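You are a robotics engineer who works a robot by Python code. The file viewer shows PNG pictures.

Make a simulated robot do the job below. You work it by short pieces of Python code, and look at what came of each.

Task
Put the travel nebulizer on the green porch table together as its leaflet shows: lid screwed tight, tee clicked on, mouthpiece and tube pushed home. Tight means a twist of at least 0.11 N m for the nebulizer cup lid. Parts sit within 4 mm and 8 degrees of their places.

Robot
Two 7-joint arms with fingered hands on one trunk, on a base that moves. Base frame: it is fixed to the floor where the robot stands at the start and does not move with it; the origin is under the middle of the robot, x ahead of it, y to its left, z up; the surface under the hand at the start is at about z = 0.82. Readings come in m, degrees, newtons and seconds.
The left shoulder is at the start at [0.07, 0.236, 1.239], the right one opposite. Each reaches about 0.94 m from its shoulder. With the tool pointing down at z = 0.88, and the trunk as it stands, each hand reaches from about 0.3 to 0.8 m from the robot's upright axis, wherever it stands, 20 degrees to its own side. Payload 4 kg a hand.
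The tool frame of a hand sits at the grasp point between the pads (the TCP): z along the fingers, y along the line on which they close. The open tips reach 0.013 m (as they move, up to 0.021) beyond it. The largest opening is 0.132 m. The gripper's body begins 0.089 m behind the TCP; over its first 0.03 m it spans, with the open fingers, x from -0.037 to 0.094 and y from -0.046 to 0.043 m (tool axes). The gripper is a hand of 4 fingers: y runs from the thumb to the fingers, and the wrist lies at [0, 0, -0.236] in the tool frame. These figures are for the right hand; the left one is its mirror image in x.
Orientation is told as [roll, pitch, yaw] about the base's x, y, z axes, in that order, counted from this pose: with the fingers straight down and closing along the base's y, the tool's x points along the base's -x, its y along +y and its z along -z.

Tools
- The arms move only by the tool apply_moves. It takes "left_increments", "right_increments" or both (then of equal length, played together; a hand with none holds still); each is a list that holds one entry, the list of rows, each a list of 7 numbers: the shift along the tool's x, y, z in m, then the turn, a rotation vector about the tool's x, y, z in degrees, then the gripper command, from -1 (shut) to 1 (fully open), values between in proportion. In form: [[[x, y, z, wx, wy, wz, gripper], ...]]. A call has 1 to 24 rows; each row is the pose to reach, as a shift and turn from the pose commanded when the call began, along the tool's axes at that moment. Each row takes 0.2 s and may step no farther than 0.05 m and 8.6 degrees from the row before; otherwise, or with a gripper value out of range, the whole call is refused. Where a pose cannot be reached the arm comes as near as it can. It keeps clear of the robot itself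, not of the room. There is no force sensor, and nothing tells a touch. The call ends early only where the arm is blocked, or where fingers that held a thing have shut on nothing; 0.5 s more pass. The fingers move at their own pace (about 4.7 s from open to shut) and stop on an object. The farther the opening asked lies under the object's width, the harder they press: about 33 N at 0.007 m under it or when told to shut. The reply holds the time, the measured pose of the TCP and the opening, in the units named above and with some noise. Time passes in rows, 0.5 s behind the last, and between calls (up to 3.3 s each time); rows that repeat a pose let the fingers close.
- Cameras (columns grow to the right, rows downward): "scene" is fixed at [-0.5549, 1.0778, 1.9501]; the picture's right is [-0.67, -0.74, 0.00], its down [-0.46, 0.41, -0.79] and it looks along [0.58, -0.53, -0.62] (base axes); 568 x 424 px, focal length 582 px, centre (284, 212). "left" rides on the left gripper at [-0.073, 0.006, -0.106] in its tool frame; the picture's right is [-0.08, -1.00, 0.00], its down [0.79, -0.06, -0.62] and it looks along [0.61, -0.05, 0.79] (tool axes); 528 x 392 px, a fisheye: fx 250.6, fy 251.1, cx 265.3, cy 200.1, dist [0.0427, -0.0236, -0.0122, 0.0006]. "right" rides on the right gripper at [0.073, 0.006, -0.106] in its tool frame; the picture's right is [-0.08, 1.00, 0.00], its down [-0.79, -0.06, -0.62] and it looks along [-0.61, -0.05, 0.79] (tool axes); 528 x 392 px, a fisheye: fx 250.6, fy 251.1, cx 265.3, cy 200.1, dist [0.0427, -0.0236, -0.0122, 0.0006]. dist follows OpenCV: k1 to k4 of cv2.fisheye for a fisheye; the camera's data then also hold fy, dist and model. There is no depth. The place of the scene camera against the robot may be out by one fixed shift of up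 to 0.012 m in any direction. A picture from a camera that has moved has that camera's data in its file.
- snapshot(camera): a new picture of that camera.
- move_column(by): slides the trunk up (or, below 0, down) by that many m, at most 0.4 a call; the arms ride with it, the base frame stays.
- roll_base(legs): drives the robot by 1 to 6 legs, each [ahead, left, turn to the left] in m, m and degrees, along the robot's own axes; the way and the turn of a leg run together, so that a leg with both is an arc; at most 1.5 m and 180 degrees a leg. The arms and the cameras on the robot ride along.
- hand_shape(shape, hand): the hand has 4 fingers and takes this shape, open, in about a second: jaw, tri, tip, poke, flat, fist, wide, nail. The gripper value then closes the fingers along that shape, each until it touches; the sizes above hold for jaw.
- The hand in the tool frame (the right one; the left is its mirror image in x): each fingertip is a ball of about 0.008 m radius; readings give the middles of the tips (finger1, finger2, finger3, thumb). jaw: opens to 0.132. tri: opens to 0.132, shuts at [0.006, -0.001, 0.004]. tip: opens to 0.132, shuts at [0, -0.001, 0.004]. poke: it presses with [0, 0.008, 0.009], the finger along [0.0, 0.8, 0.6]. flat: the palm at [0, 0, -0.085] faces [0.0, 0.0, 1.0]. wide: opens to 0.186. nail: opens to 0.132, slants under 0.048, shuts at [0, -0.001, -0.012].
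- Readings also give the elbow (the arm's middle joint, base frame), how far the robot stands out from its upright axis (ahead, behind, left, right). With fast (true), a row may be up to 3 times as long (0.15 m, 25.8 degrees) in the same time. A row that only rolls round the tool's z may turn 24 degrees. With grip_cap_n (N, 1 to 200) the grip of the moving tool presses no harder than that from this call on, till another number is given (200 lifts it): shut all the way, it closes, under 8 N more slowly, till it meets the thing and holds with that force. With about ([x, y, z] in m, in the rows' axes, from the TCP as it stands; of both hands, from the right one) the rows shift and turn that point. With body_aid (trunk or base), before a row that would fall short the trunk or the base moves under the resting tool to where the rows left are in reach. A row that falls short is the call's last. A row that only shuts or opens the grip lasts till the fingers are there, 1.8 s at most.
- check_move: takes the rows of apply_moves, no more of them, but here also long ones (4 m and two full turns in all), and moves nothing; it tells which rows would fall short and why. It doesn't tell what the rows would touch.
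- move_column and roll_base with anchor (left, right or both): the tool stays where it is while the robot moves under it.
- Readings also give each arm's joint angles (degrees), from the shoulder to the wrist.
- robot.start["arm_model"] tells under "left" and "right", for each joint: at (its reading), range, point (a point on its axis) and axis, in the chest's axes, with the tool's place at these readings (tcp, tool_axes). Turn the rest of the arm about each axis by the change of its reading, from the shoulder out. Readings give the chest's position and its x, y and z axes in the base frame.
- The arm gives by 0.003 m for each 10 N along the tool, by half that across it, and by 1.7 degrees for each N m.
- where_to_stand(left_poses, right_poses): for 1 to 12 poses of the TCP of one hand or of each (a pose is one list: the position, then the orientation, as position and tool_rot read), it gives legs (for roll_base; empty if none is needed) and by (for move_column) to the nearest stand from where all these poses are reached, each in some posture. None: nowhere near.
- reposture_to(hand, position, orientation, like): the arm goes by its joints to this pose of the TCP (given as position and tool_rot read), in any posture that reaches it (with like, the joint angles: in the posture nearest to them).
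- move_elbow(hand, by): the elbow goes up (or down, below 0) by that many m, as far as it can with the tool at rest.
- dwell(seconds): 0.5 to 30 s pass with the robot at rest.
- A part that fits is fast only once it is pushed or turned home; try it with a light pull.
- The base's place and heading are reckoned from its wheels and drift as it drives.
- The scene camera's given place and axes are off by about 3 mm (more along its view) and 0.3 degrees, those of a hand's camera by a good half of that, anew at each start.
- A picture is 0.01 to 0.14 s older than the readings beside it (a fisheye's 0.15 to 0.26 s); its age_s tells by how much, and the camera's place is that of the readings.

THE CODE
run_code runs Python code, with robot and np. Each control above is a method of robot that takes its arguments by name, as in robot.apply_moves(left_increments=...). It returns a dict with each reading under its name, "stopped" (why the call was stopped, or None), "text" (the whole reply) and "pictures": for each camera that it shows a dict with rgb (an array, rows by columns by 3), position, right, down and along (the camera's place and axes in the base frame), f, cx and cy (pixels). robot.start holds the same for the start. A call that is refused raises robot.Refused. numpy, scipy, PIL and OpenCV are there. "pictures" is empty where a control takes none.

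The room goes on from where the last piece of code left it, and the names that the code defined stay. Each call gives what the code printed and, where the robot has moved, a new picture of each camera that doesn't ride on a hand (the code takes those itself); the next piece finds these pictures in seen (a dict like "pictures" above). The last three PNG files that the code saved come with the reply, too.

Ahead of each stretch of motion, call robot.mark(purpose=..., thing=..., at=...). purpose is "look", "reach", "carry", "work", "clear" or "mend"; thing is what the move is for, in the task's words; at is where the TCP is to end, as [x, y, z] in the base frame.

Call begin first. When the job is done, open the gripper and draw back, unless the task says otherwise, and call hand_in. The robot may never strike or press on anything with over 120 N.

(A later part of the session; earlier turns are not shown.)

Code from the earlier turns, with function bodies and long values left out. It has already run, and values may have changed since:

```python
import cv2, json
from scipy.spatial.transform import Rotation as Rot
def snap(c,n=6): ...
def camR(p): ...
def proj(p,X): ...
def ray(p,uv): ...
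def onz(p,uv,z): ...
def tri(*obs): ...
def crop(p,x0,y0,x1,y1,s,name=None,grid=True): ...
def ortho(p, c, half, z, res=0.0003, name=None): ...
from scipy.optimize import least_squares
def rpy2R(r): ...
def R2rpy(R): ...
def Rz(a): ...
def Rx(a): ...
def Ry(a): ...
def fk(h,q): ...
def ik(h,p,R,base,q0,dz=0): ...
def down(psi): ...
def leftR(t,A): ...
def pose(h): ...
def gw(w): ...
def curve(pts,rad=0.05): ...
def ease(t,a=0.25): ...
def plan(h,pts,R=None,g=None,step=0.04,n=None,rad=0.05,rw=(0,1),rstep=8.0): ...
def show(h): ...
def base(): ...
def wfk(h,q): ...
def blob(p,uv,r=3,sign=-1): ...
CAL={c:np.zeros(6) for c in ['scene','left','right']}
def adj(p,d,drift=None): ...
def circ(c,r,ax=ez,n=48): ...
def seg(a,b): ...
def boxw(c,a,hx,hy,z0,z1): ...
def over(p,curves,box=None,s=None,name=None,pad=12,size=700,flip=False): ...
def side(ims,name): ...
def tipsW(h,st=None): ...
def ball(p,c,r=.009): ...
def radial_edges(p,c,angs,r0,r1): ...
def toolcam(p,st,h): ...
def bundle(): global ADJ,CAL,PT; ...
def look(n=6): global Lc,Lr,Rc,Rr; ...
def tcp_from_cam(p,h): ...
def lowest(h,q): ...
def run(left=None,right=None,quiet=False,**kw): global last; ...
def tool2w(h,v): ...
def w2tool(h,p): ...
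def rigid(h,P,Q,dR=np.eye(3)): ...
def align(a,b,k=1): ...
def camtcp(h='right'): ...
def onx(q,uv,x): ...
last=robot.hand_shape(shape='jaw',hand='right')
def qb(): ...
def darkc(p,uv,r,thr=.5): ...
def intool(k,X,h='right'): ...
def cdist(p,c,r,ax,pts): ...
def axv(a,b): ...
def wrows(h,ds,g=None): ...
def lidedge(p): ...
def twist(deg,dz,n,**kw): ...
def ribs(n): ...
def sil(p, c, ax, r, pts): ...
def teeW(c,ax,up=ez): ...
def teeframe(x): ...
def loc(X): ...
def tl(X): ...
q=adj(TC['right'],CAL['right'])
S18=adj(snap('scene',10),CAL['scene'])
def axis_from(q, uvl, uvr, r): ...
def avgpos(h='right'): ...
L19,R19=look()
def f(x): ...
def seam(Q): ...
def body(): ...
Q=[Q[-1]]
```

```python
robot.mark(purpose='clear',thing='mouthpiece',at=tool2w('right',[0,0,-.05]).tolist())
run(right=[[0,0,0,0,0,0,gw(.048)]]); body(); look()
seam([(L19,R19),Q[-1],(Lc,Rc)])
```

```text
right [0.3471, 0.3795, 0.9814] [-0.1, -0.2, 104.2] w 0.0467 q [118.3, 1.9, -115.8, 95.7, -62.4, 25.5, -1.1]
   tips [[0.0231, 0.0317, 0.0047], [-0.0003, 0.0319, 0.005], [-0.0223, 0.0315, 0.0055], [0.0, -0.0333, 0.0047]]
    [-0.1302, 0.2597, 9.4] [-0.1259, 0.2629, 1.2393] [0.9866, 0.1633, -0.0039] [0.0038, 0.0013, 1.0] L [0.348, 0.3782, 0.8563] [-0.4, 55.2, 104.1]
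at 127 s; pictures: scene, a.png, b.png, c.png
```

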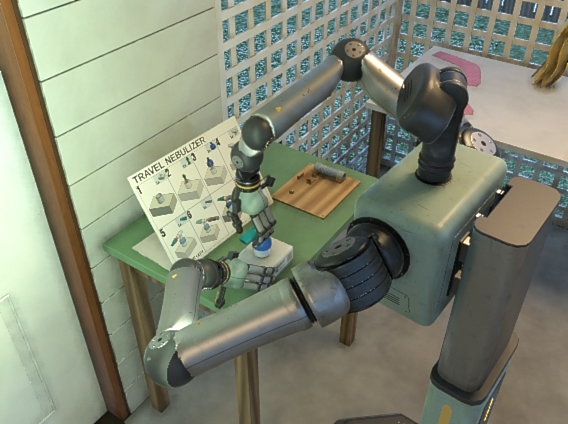

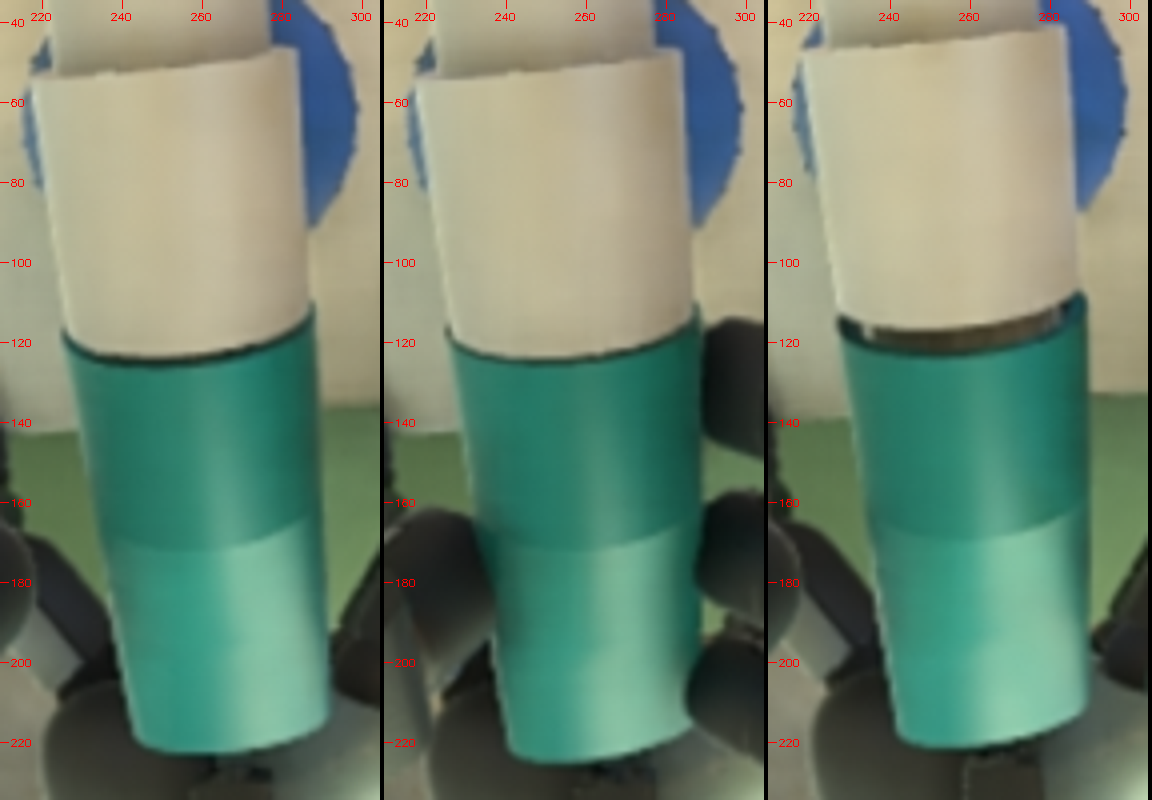

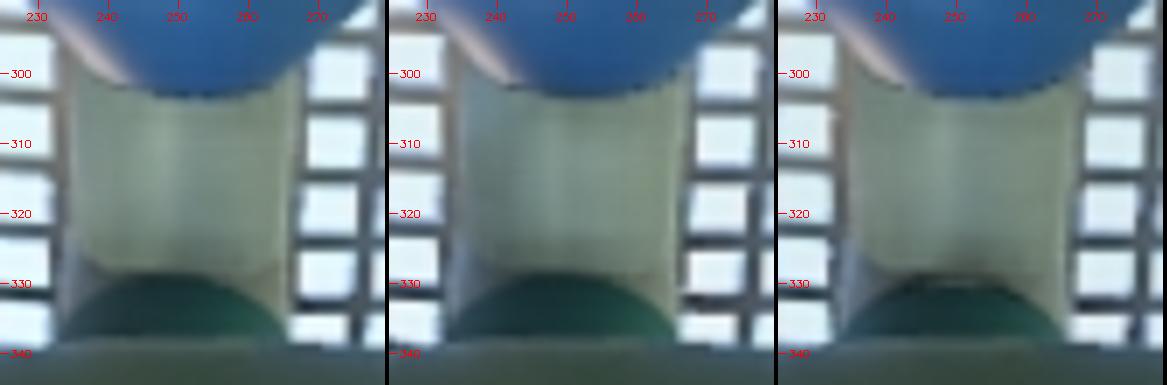

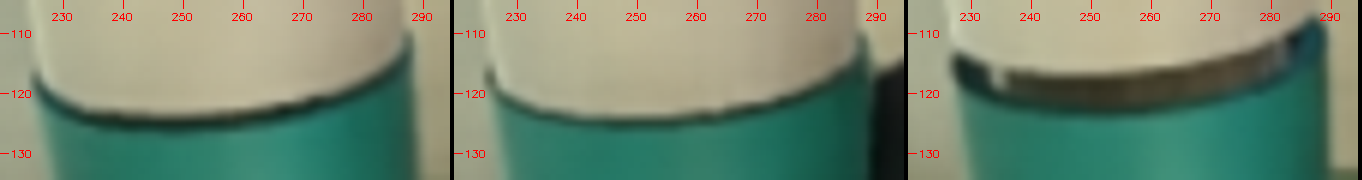

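```python
robot.mark(purpose='mend',thing='mouthpiece',at=tool2w('right',[.0125,0,0]).tolist())
last=robot.hand_shape(shape='tip',hand='right')
n=14
run(right=[[.0105*min(1,(i+1)/5),.0006*min(1,(i+1)/5),0,0,0,0,-1] for i in range(7)],grip_cap_n=20)
while last['right_gripper_width']>0.03: run(right=[[0,0,0,0,0,0,-1]])
def teex(p,lo=20,hi=130):
    # row of the tee body's left shoulder on the centre line
    a=p['rgb'].astype(float)[:,250:258].mean(1); return a
look(); Q=[(Lc,Rc)]
run(right=[[-.0015,0,0,0,0,0,-1]]); look(); Q.append((Lc,Rc))
def seam(Q,y0=55):
    side([crop(r,210,y0,305,y0+200,4) for l,r in Q],'a.png'); side([crop(l,225,290,280,345,7) for l,r in Q],'b.png')
seam(Q)
```

```text
right [0.35, 0.3676, 0.9808] [0.0, -0.2, 104.2] w 0.092 q [118.4, 3.4, -116.0, 96.8, -62.4, 25.1, -1.7]
   tips [[0.0228, 0.0989, -0.0089], [0.0002, 0.0502, 0.0047], [-0.0227, 0.0984, -0.0094], [-0.0007, -0.058, 0.0041]]
right [0.35, 0.3677, 0.9808] [0.0, -0.2, 104.2] w 0.0741 q [118.4, 3.4, -116.0, 96.8, -62.4, 25.1, -1.7]
   tips [[0.0228, 0.0989, -0.0089], [-0.0003, 0.0407, 0.0052], [-0.0227, 0.0984, -0.0094], [0.0001, -0.0496, 0.0041]]
right [0.35, 0.3676, 0.9808] [0.0, -0.2, 104.2] w 0.0562 q [118.4, 3.4, -116.0, 96.8, -62.4, 25.1, -1.7]
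   tips [[0.0228, 0.0989, -0.0089], [0.0004, 0.0304, 0.0046], [-0.0227, 0.0984, -0.0094], [0.0002, -0.0426, 0.0036]]
right [0.3499, 0.3677, 0.9808] [0.0, -0.2, 104.2] w 0.0366 q [118.4, 3.4, -116.0, 96.8, -62.4, 25.1, -1.6]
   tips [[0.0231, 0.1002, -0.0096], [0.0001, 0.0214, 0.0061], [-0.0227, 0.0984, -0.0094], [0.0003, -0.0355, 0.0033]]
right [0.35, 0.3677, 0.9808] [-0.1, -0.2, 104.2] w 0.0294 q [118.4, 3.4, -116.0, 96.8, -62.4, 25.1, -1.7]
   tips [[0.0223, 0.0996, -0.0099], [-0.0005, 0.0221, 0.0044], [-0.0227, 0.0984, -0.0094], [-0.0005, -0.0232, 0.0036]]
right [0.3495, 0.3705, 0.9803] [0.0, -0.2, 104.2] w 0.0249 q [118.3, 3.2, -116.0, 96.7, -62.5, 25.1, -1.6]
   tips [[0.0241, 0.0923, -0.0041], [0.0, 0.0197, 0.0038], [-0.0228, 0.0931, -0.004], [-0.0002, -0.019, 0.0032]]
at 134 s; pictures: scene, a.png, b.png
```

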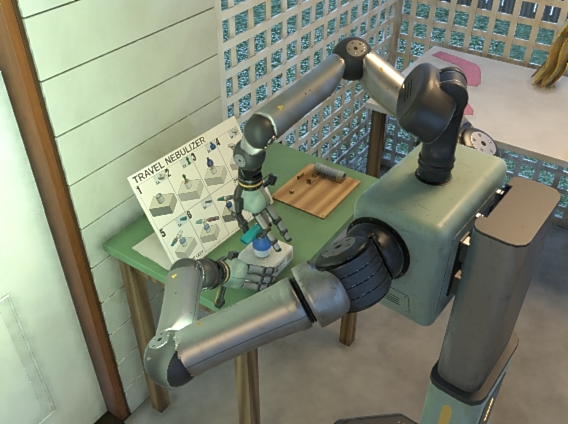

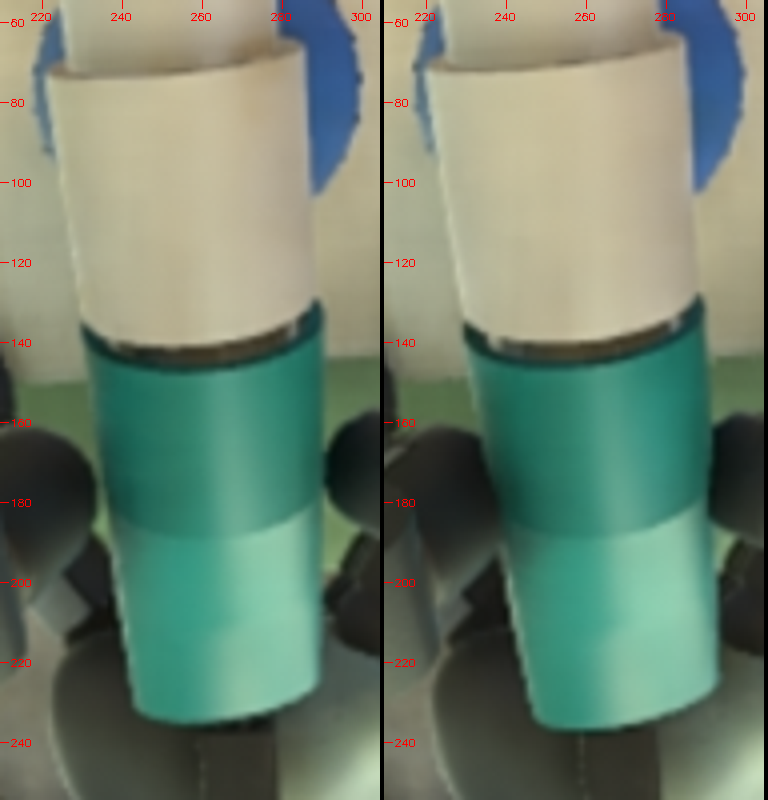

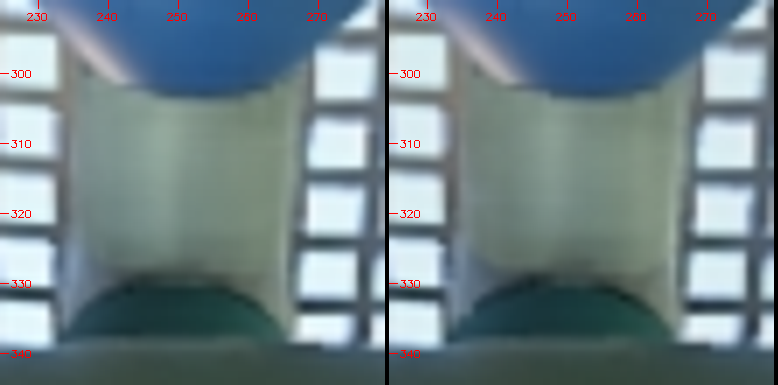

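```python
def shoulder(p):
    # tool x of the tee body's far (right) shoulder from its top edge
    return p
run(right=[[x,0,0,0,0,0,-1] for x in [-.002,-.005]]); look(); Q.append((Lc,Rc))
run(right=[[x,0,0,0,0,0,-1] for x in [-.004,-.010,-.016,-.021,-.024]]); look(); Q.append((Lc,Rc))
side([crop(r,205,10,305,250,4) for l,r in Q[1:]],'a.png')
S20=adj(snap('scene',10),CAL['scene']); side([crop(S20,215,205,285,275,11),crop(S18,215,205,285,275,11)],'b.png')
```

```text
right [0.3486, 0.3747, 0.98] [0.0, -0.2, 104.2] w 0.0249 q [118.2, 2.6, -115.8, 96.2, -62.6, 25.2, -1.4]
   tips [[0.0236, 0.0801, 0.0023], [0.0, 0.0197, 0.0038], [-0.0227, 0.0813, 0.0026], [-0.0002, -0.019, 0.0032]]
right [0.3402, 0.398, 0.9817] [0.2, -0.1, 104.3] w 0.0249 q [117.7, -0.9, -114.8, 93.3, -63.1, 26.2, -0.5]
   tips [[0.0228, 0.078, 0.0029], [0.0, 0.0197, 0.0038], [-0.0232, 0.0786, 0.0028], [-0.0002, -0.019, 0.0032]]
at 136 s; pictures: scene, a.png, b.png
```

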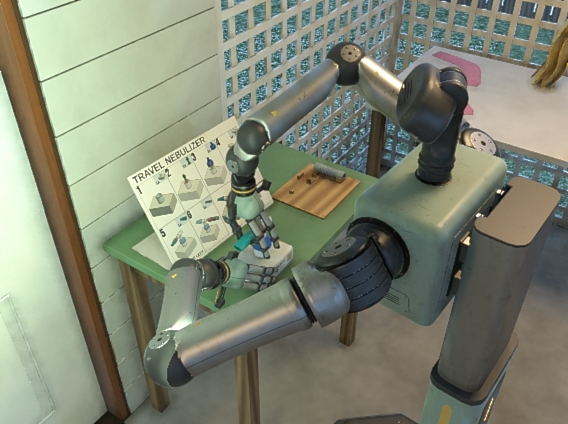

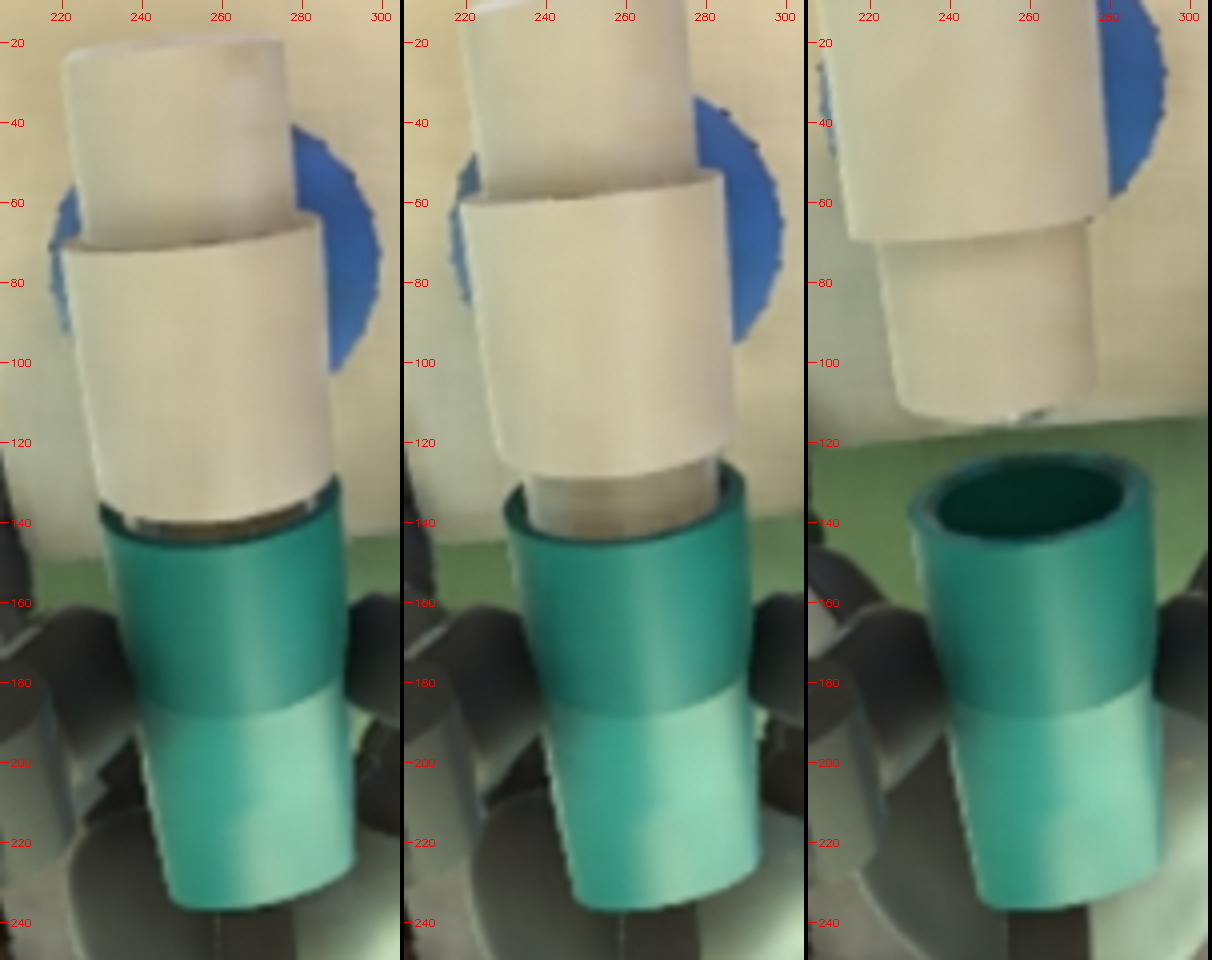

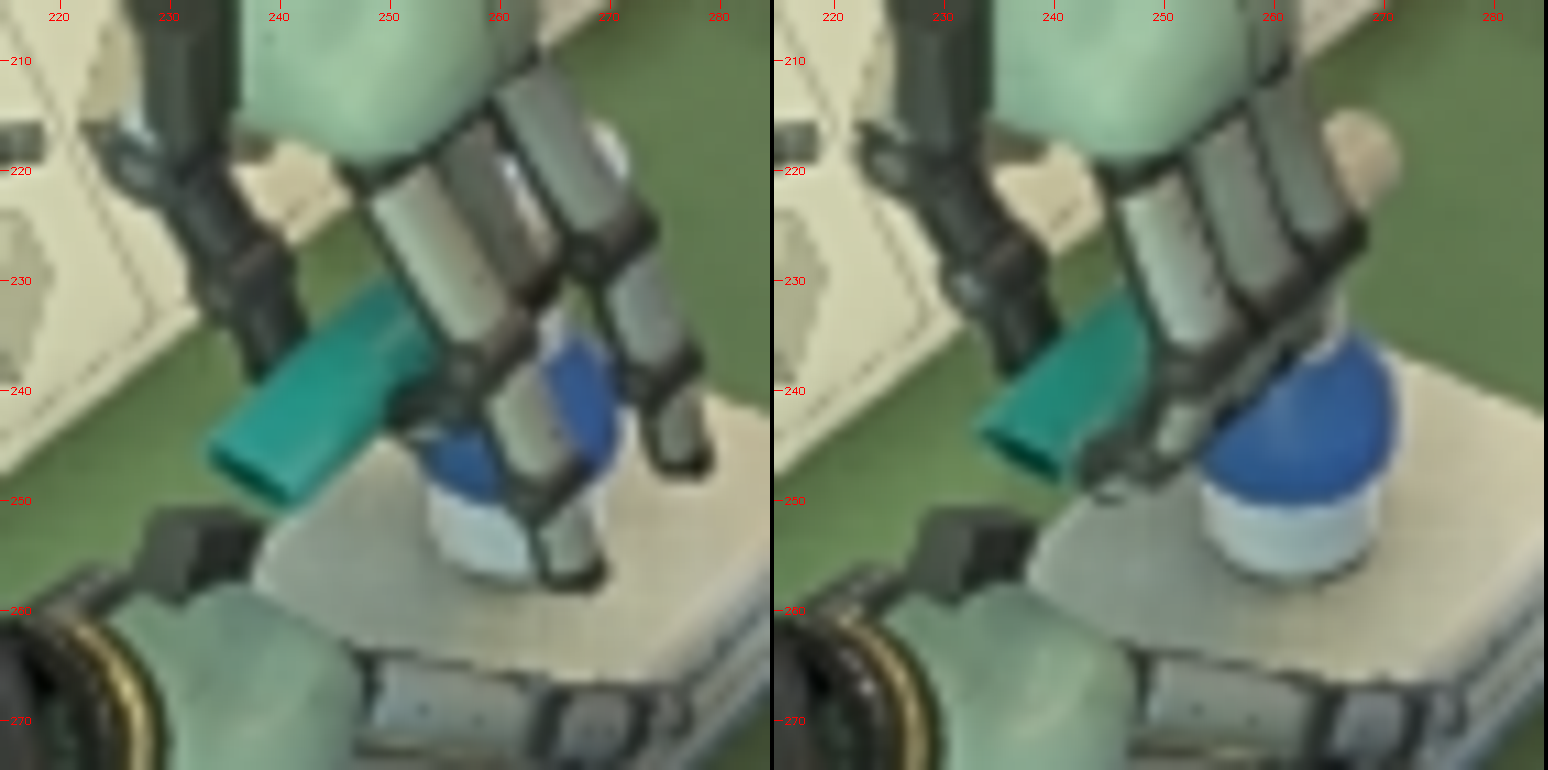

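```python
from scipy.spatial import ConvexHull
def teal(p,box,n=70):
    x0,y0,x1,y1=box; a=cv2.resize(p['rgb'][y0:y1,x0:x1].astype(np.float32),None,fx=4,fy=4,interpolation=cv2.INTER_CUBIC)
    m=(((a[...,2]-a[...,0])>.16*a[...,1])&(a[...,1]>a[...,2]-6)&((a[...,1]-a[...,0])>.2*a[...,1])).astype(np.uint8)
    m=cv2.morphologyEx(m,cv2.MORPH_CLOSE,np.ones((9,9))); m=cv2.morphologyEx(m,cv2.MORPH_OPEN,cv2.getStructuringElement(cv2.MORPH_ELLIPSE,(13,13)))
    c=max(cv2.findContours(m,cv2.RETR_EXTERNAL,cv2.CHAIN_APPROX_NONE)[0],key=cv2.contourArea)[:,0]
    return (c[np.linspace(0,len(c)-1,n).astype(int)]+.5)/4-.5+[x0,y0]
R20=Rc
side([crop(R20,220,110,305,245,7),crop(R19,215,100,305,235,7)],'a.png')
crop(S20,228,228,255,255,28,'b.png')
```

```text
at 136 s; pictures: a.png, b.png
```

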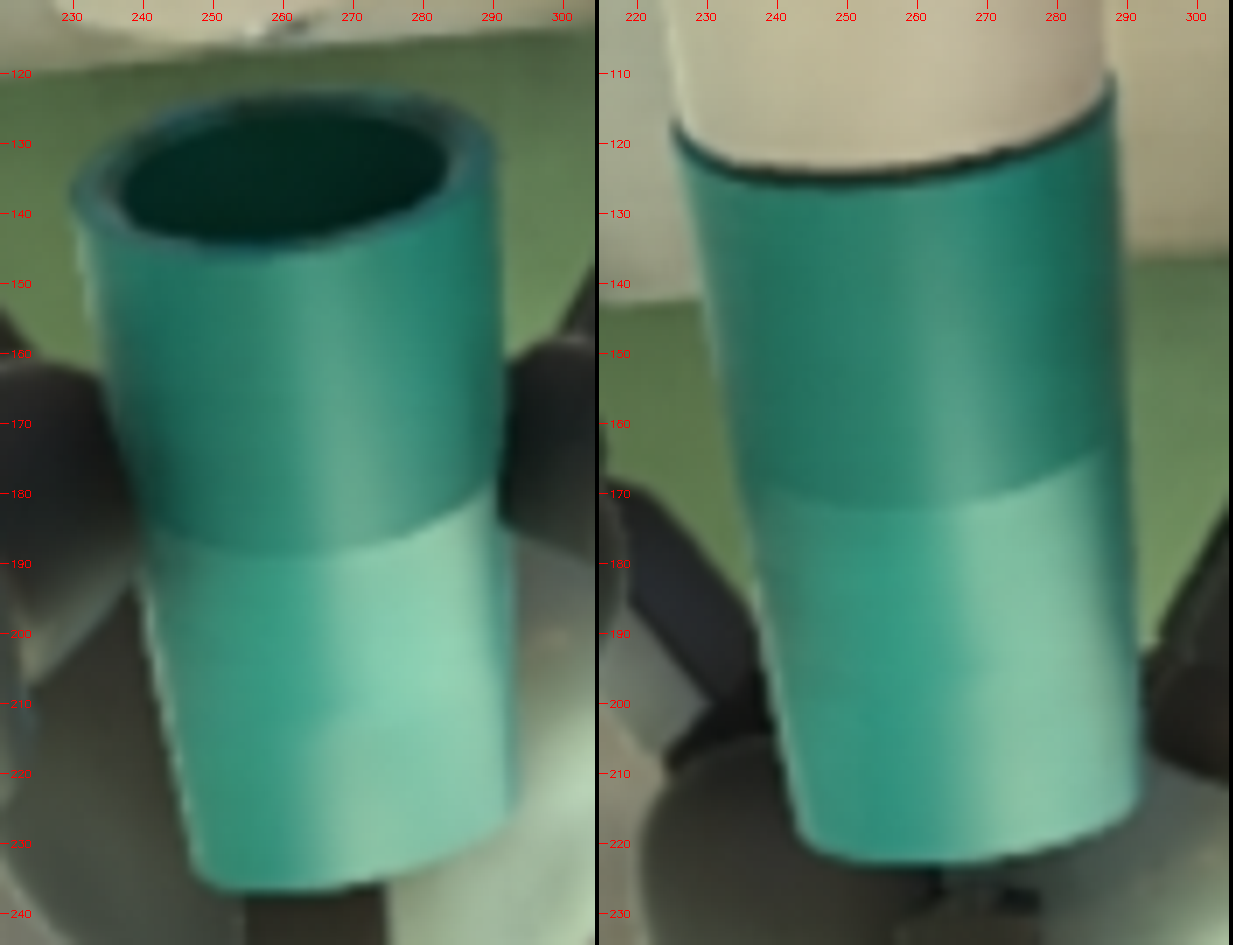

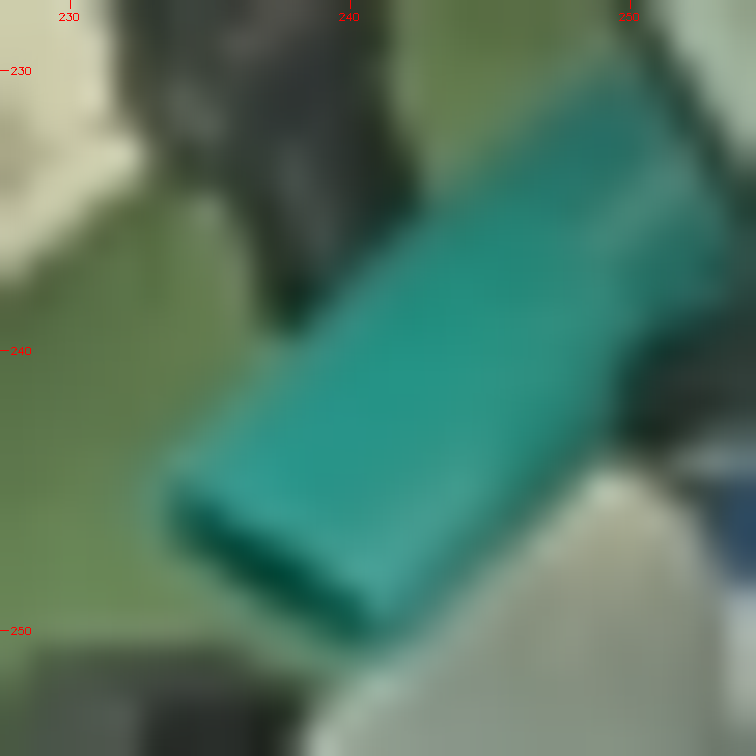

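```python
def pdist(p,P,pts):
    uv=proj(p,P); a,b=uv[:-1],uv[1:]; m=uv.mean(0); out=[]
    for w in np.array(pts,float):
        t=np.clip(((w-a)*(b-a)).sum(1)/((b-a)**2).sum(1),0,1); X=a+t[:,None]*(b-a); d=np.linalg.norm(X-w,axis=1); i=d.argmin(); out.append(d[i]*np.sign((w-X[i])@(X[i]-m)))
    return np.array(out)
th_=np.linspace(0,2*np.pi,181)
def ell(c,R,s,a,b): return c+(np.stack([np.full_like(th_,-s),a*np.cos(th_),b*np.sin(th_)],1))@R.T
def Rv(v): return Rot.from_rotvec(v,degrees=True).as_matrix()
DAT={'cradle':dict(face=[(232.3,100),(280.5,95),(262,90.2)],side=[(234.3,115),(236.7,132),(281,110),(282,130)],step=[],end=[(243.3,183),(247,186.8),(258,188),(268,187.5),(278,185.6),(284,182.5)]),
'r19':dict(face=[(225.2,118),(288,111),(250,126.3),(232,124),(275,122.7)],side=[(228,135),(231,155),(288.6,130),(289.8,155)],step=[(245,171),(260,172.3),(276,169),(285,164.5)],end=[(243,218.5),(248,222),(260,223),(273,222),(283,219.5),(290,215.8),(291.8,212)]),
'now':dict(face=[(229.5,137),(290.5,131),(266,122.3),(245,125.7),(283,124.3),(255,146.5),(280,142.3)],side=[(231.8,150),(234,162),(291,145),(291.8,158)],step=[(248,187.3),(262,189),(278,186),(287,181)],end=[(246.8,233),(250,236.3),(258,237.3),(270,236.3),(282,233),(290,229),(293.8,224)])}
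def mres(p,c,R,sh,D):
    r,s1,L,a,b=sh; out=[pdist(p,ell(c,R,0,r,r),D['face']),sil(p,c,R[:,0],r,D['side'])*2,pdist(p,ell(c,R,L,a,b),D['end'])]
    if D['step']: out.append(pdist(p,ell(c,R,s1,r,r),D['step']))
    return np.concatenate(out)
D7=dict(face=[(127.8,130),(154,105),(147,87),(133,149)],side=[(100,80.3),(140,86),(100,141.7),(125,147.5)],step=[],end=[(37.3,100),(39.5,85),(43,77.5),(39,117),(44,127)])
def f(x):
    sh=x[:5]; out=[mres(q,x[5:8],Rv(x[8:11]),sh,DAT['cradle']),x[8:11]/.15,[(x[7]-.0432)/.0005],mres(q,x[11:14],Rv(x[14:17]),sh,DAT['r19']),mres(q,x[17:20],Rv(x[20:23]),sh,DAT['now']),
       mres(ADJ['R7'],x[23:26],down(13.7),sh,D7),(x[23:26]-PT['mpface'])/.0005]
    return np.concatenate(out)
x0=np.r_[.0141,.026,.06,.014,.007, .03,-.002,.043,0,0,0, .032,0,.005,0,0,0, .023,0,.005,0,0,0,PT['mpface']]
s=least_squares(f,x0,x_scale=np.r_[[.001]*5,([.001]*3+[1]*3)*3,[.001]*3]); SH=s.x[:5]; print('shape',SH,'rms',s.fun.std()); print('r19',s.x[11:17]); print('now',s.x[17:23]); MN=s.x[17:23].copy()
cov=np.linalg.inv(s.jac.T@s.jac)*s.fun.std()**2; print('sd',np.sqrt(np.diag(cov))[17:23])
def mW(c,R): return [ell(c,R,0,SH[0],SH[0]),ell(c,R,SH[1],SH[0],SH[0]),ell(c,R,SH[2],SH[3],SH[4])]
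t,R=tcp_from_cam(Rr,'right'); Sx=dict(S20); Sx['cx']=S20['cx']-.4; Sx['cy']=S20['cy']-1
side([over(dict(q,rgb=R20['rgb']),mW(MN[:3],Rv(MN[3:]))),over(Sx,mW(t+R@MN[:3],R@Rv(MN[3:])),pad=4),crop(R20,200,15,300,125,7)],'a.png')
```

```text
shape [0.0142 0.0221 0.0616 0.0147 0.0066] rms 0.27648930751191686
r19 [ 0.0329  0.0001  0.0038  3.6396  1.4651 -0.4049]
now [ 0.0233  0.0008  0.0042 12.4299 -0.3358 -0.9688]
sd [0.0002 0.0001 0.0003 0.9459 0.198  0.1344]
at 136 s; pictures: a.png
```

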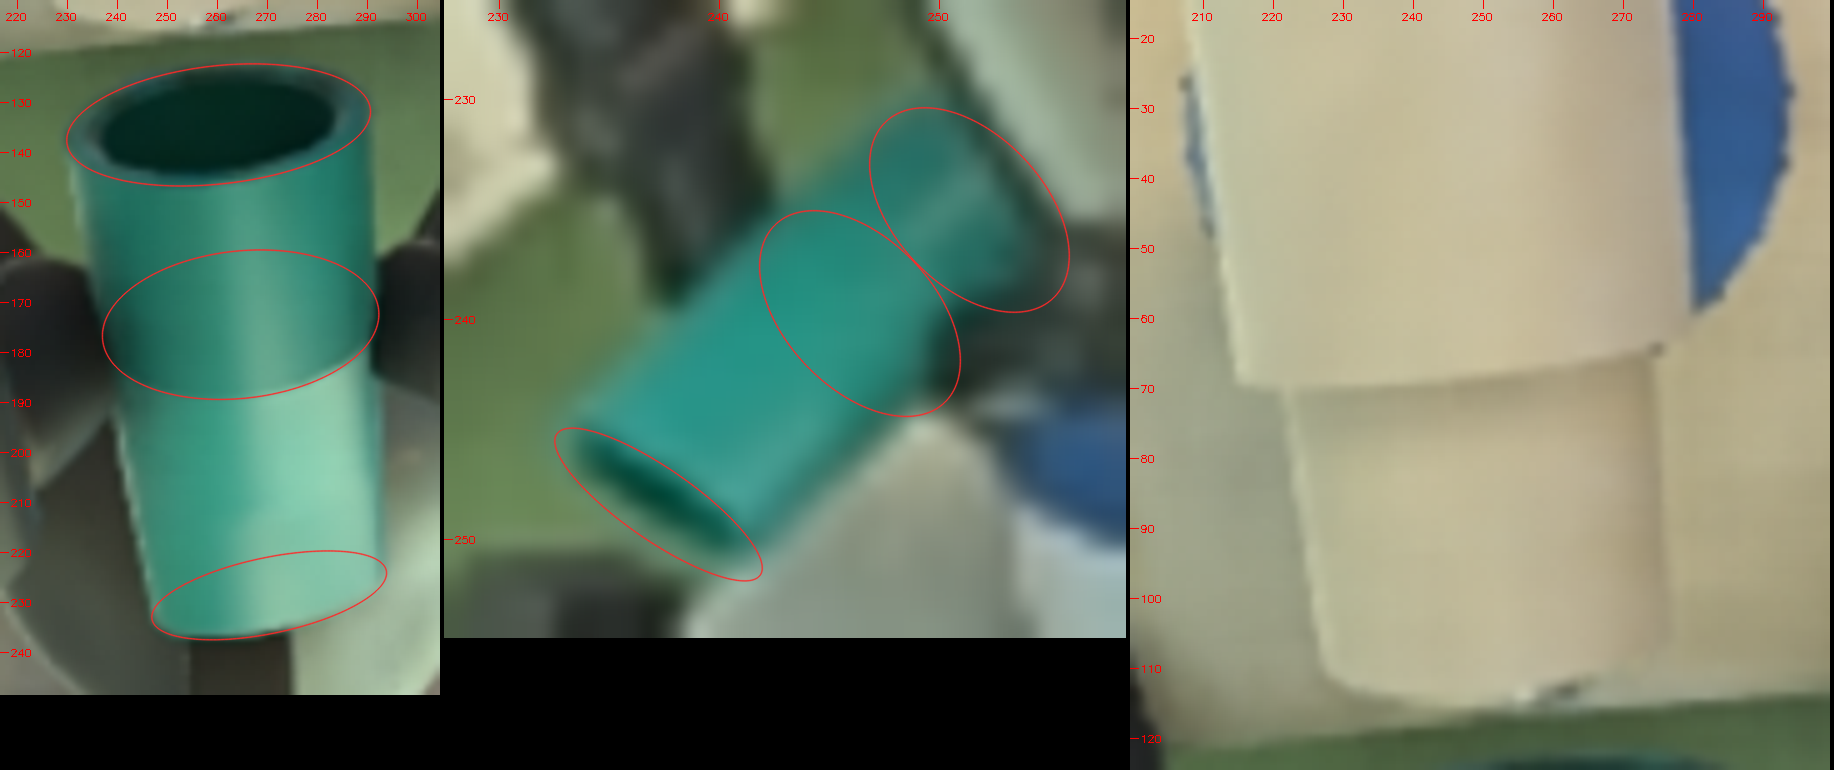

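```python
for r_ in [.0135,.013]: print(r_,axis_from(q,(218,57),(284,50),r_),axis_from(q,(225,110),(286.5,105),r_))
a1=axis_from(q,(210.5,30),(277.8,30),.0132); a2=axis_from(q,(214.5,65),(280,58),.0132); a3=axis_from(q,(222.3,75),(275,70),.0108); a4=axis_from(q,(226.5,105),(277,102),.0108); print(a1,a2,a3,a4)
shx=onz(q,(247.5,66),.003)[0]; print('shoulder x',shx)
ty,tz=np.mean([a1,a2,a3,a4],0)
gap=shx-.020-MN[0]; print('gap',gap,'dy',ty-MN[1],'dz',tz-MN[2])
assert gap>.006 and abs(tz-MN[2])<.003
rv=-np.array([11.8,MN[4],MN[5]]); d=np.array([gap-.005,ty-MN[1],(tz-MN[2])])
run(right=[[*map(float,d*u),*map(float,rv*u),-1] for u in [.2,.5,.8,1]],about=MN[:3].tolist())
look(); R21=Rc
crop(Rc,200,15,310,245,6,'a.png'); S21=adj(snap('scene',10),CAL['scene']); crop(S21,215,205,295,285,12,'b.png')
```

```text
0.0135 [0.0001 0.0041] [0.     0.0032]
0.013 [0.0004 0.    ] [ 0.0003 -0.0008]
[-0.0016  0.0033] [-0.0015  0.0013] [-0.0014  0.0015] [-0.0014  0.0013]
shoulder x 0.05488277481540097
gap 0.011586609936578007 dy -0.002256229764200481 dz -0.0022988678379351184
right [0.3468, 0.3929, 0.9824] [11.8, 0.5, 103.3] w 0.0249 q [115.7, -4.9, -118.7, 79.9, -66.6, 41.9, -10.3]
   tips [[0.0228, 0.078, 0.0029], [0.0, 0.0197, 0.0038], [-0.0232, 0.0786, 0.0028], [-0.0002, -0.019, 0.0032]]
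at 137 s; pictures: scene, a.png, b.png
```

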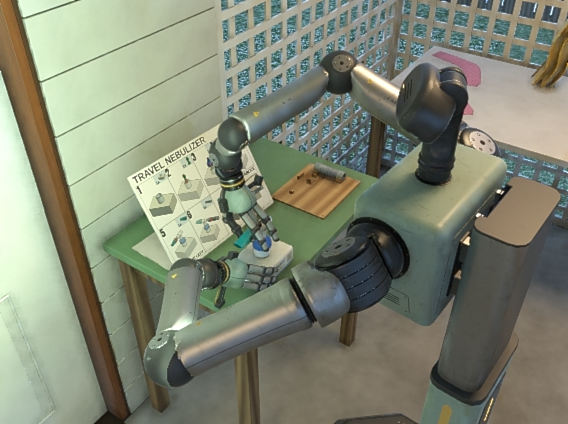

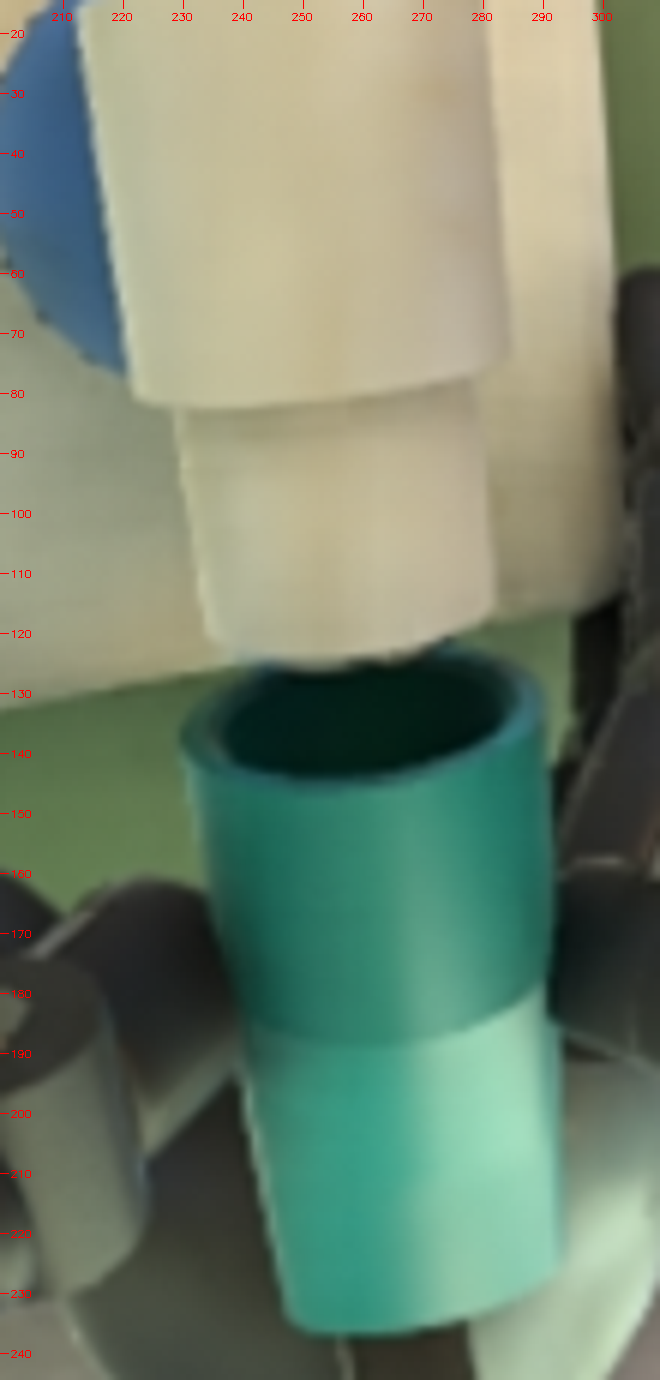

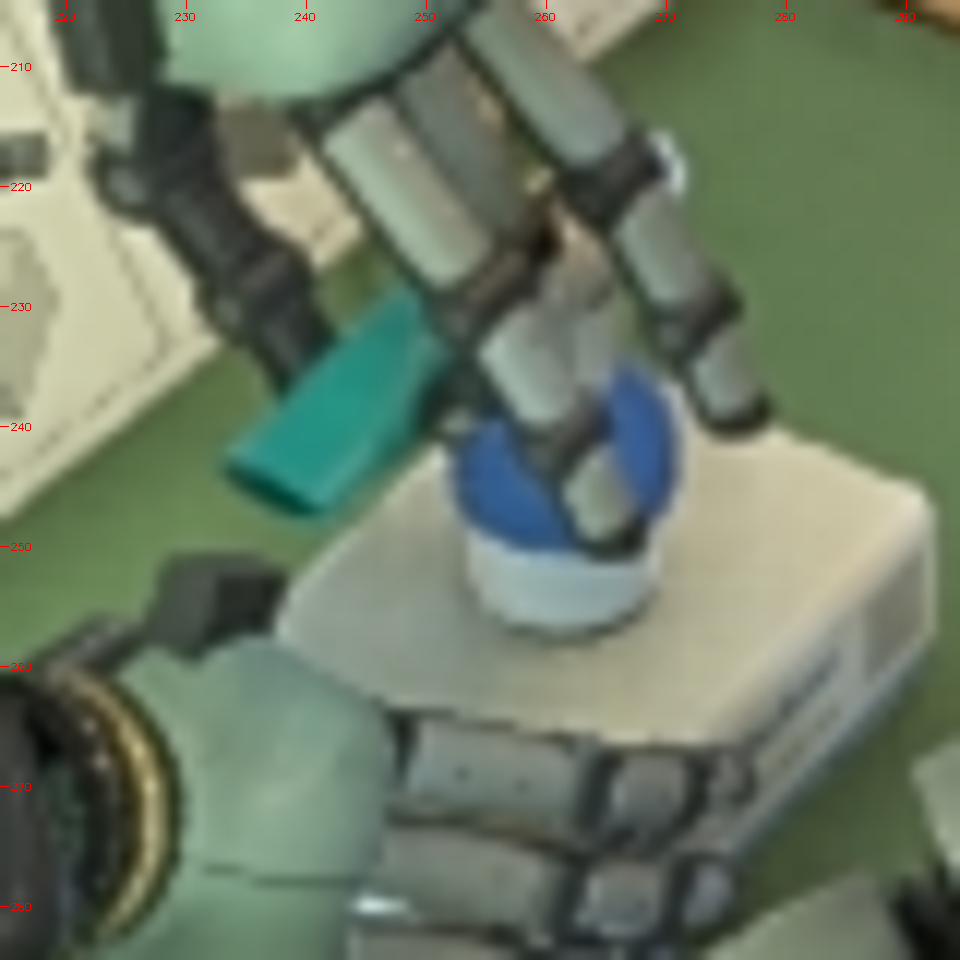

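```python
aa=[axis_from(q,(214.2,30),(281,30),.0135),axis_from(q,(220.5,72),(284.5,68),.0135),axis_from(q,(229,88),(280,84),.01105),axis_from(q,(233,115),(282,111),.01105)]; print(aa)
ty,tz=np.mean(aa,0); ty=aa[3][0]+0.0; shx=onz(q,(253,77),tz)[0]; travel=shx-MN[0]; print('dy',ty-MN[1],'dz',tz-MN[2],'travel',travel)
mx=Rv(MN[3:])[:,0]; off=np.array([0,ty-MN[1],tz-MN[2]]); assert np.abs(off).max()<.0035 and .023<travel<.028
def push(xs,off=np.zeros(3),**kw): run(right=[[*map(float,mx*x+off),0,0,0,-1] for x in xs],**kw); look(); Q.append((Lc,Rc))
Q=[]
robot.mark(purpose='work',thing='mouthpiece',at=tool2w('right',mx*travel+off).tolist())
push([.001,.004,.008,.012,.016,travel-.006],off,grip_cap_n=28)
push([.002,.004,.005])
side([crop(r,205,40,305,250,5) for l,r in Q],'a.png')
```

```text
[array([-0.0005,  0.0066]), array([0.    , 0.0055]), array([0.0002, 0.0056]), array([0.0004, 0.0049])]
dy -0.00031222469336816556 dz 0.0015185734771029106 travel 0.026172804599897986
right [0.3488, 0.374, 0.9814] [11.7, 0.4, 103.3] w 0.0241 q [115.9, -1.7, -118.9, 82.8, -66.4, 40.6, -10.8]
   tips [[0.0228, 0.078, 0.0029], [0.0, 0.0197, 0.0038], [-0.0228, 0.0782, 0.0037], [0.0001, -0.0179, 0.0029]]
right [0.351, 0.3681, 0.9795] [11.7, 0.5, 103.3] w 0.0241 q [115.9, -1.1, -119.1, 83.4, -66.4, 40.3, -11.0]
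   tips [[0.0228, 0.078, 0.0029], [0.0, 0.0197, 0.0038], [-0.0228, 0.0782, 0.0037], [0.0001, -0.0179, 0.0029]]
at 140 s; pictures: scene, a.png
```

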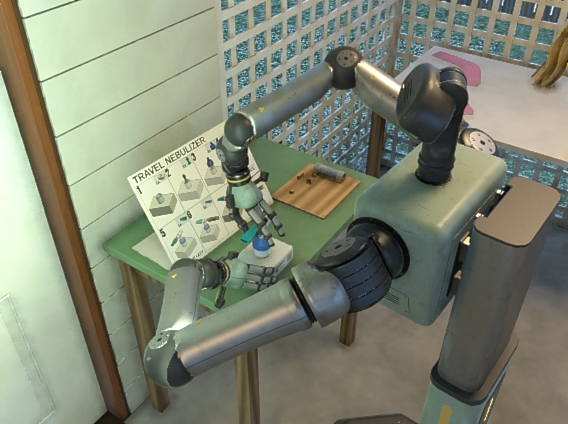

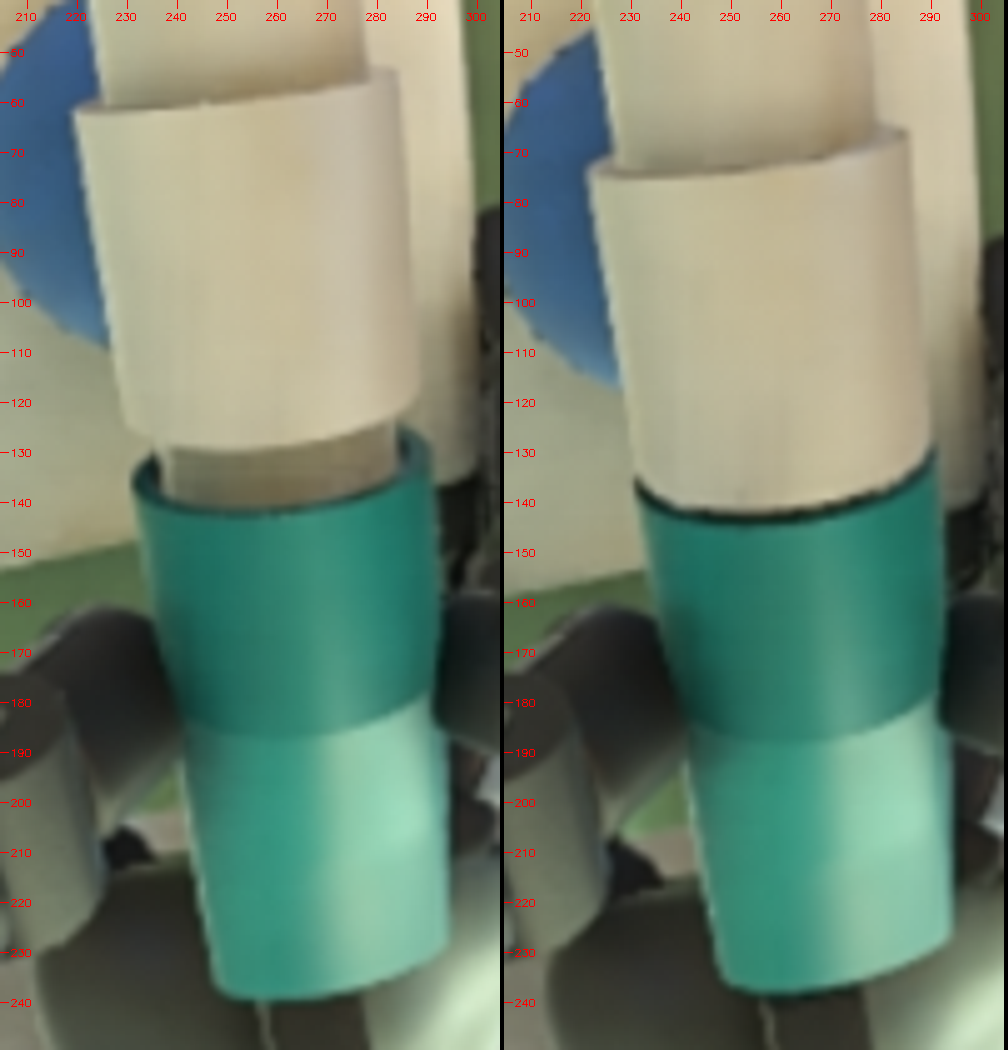

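```python
push([.002,.004,.006,.0065])
push([-.003,-.006,-.0075])
side([crop(r,205,40,305,250,5) for l,r in Q[1:]],'a.png')
```

```text
right [0.3522, 0.3662, 0.9808] [11.8, 0.0, 103.5] w 0.0243 q [116.0, -0.1, -119.0, 84.3, -66.1, 40.0, -11.2]
   tips [[0.0228, 0.078, 0.0029], [0.0, 0.0197, 0.0038], [-0.0228, 0.0782, 0.0037], [0.0001, -0.0179, 0.0029]]
right [0.3527, 0.3691, 0.9798] [11.8, 0.5, 103.2] w 0.0243 q [115.8, -1.2, -119.0, 83.2, -66.5, 40.3, -11.1]
   tips [[0.0228, 0.078, 0.0029], [0.0, 0.0197, 0.0038], [-0.0228, 0.0782, 0.0037], [0.0001, -0.0179, 0.0029]]
at 142 s; pictures: scene, a.png
```

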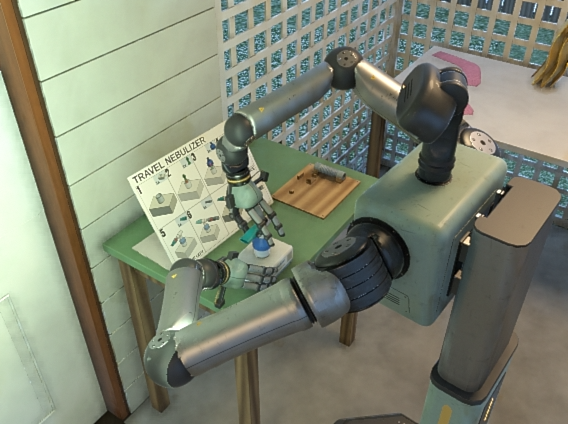

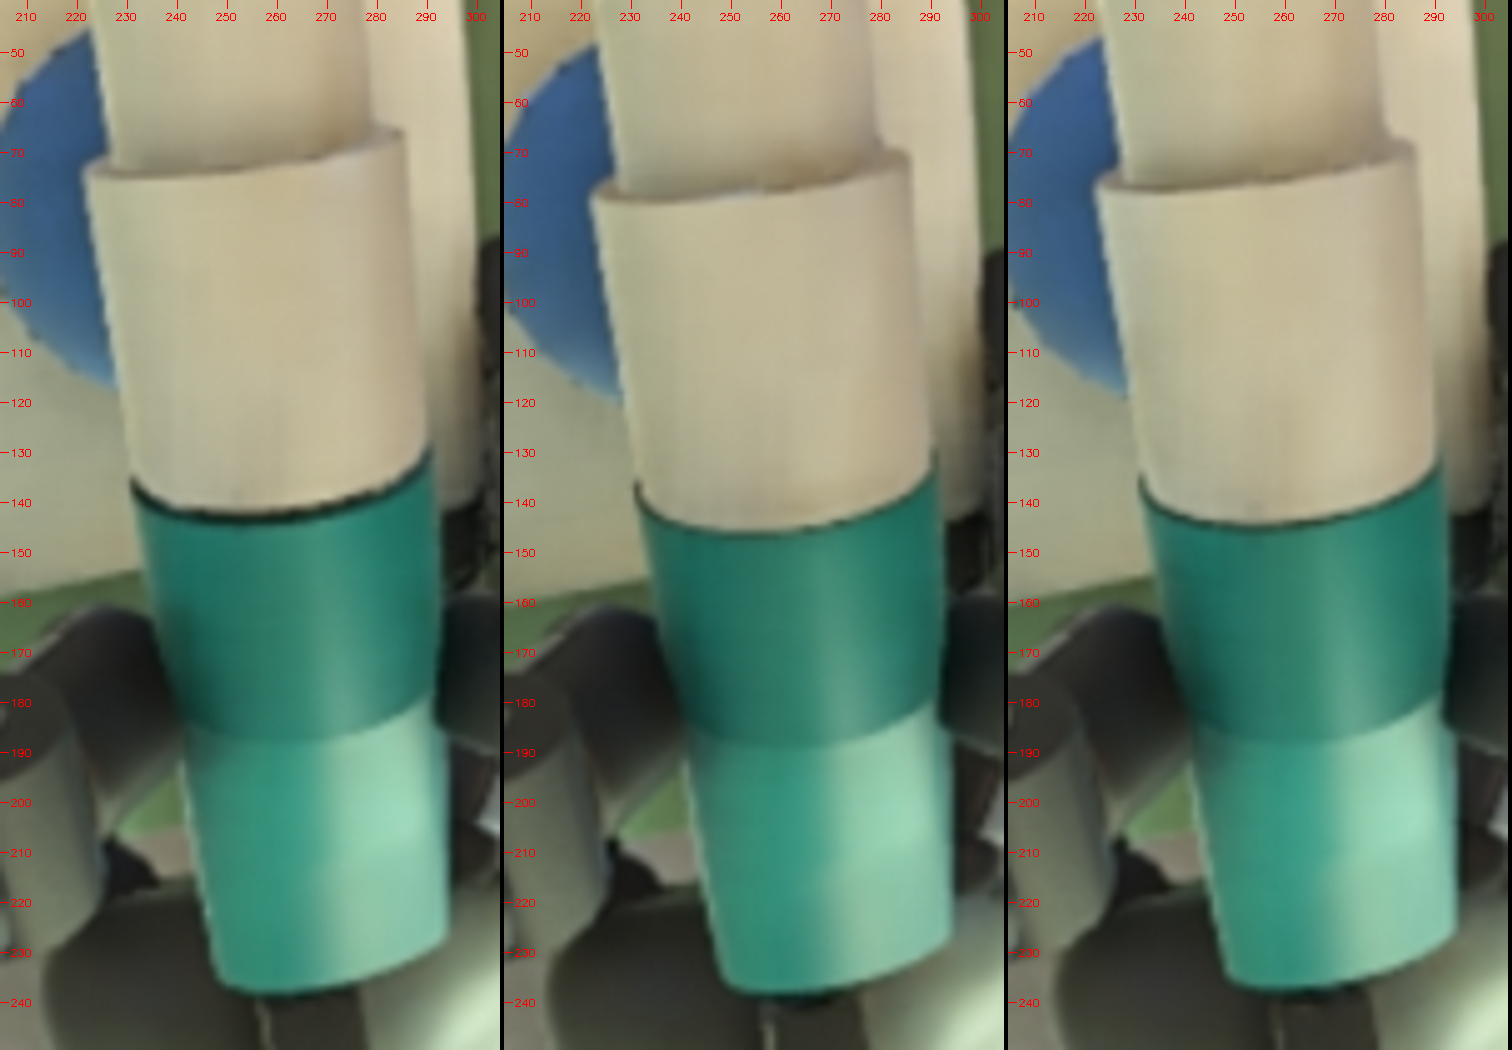

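```python
robot.mark(purpose='clear',thing='mouthpiece',at=tool2w('right',[0,0,-.05]).tolist())
run(right=[[0,0,0,0,0,0,gw(.048)]]); look(); Q.append((Lc,Rc)); R22=Rc
side([crop(r,205,40,305,250,5) for l,r in Q[-2:]],'a.png'); crop(Rc,220,110,305,245,7,'b.png'); crop(Lc,215,240,295,345,7,'c.png')
```

```text
right [0.352, 0.3697, 0.9803] [11.8, 0.5, 103.4] w 0.0499 q [115.8, -1.2, -119.0, 83.2, -66.5, 40.3, -11.1]
   tips [[0.023, 0.1021, -0.0115], [-0.0003, 0.0329, 0.0051], [-0.0235, 0.101, -0.0116], [0.0007, -0.0335, 0.0031]]
at 144 s; pictures: scene, a.png, b.png, c.png
```

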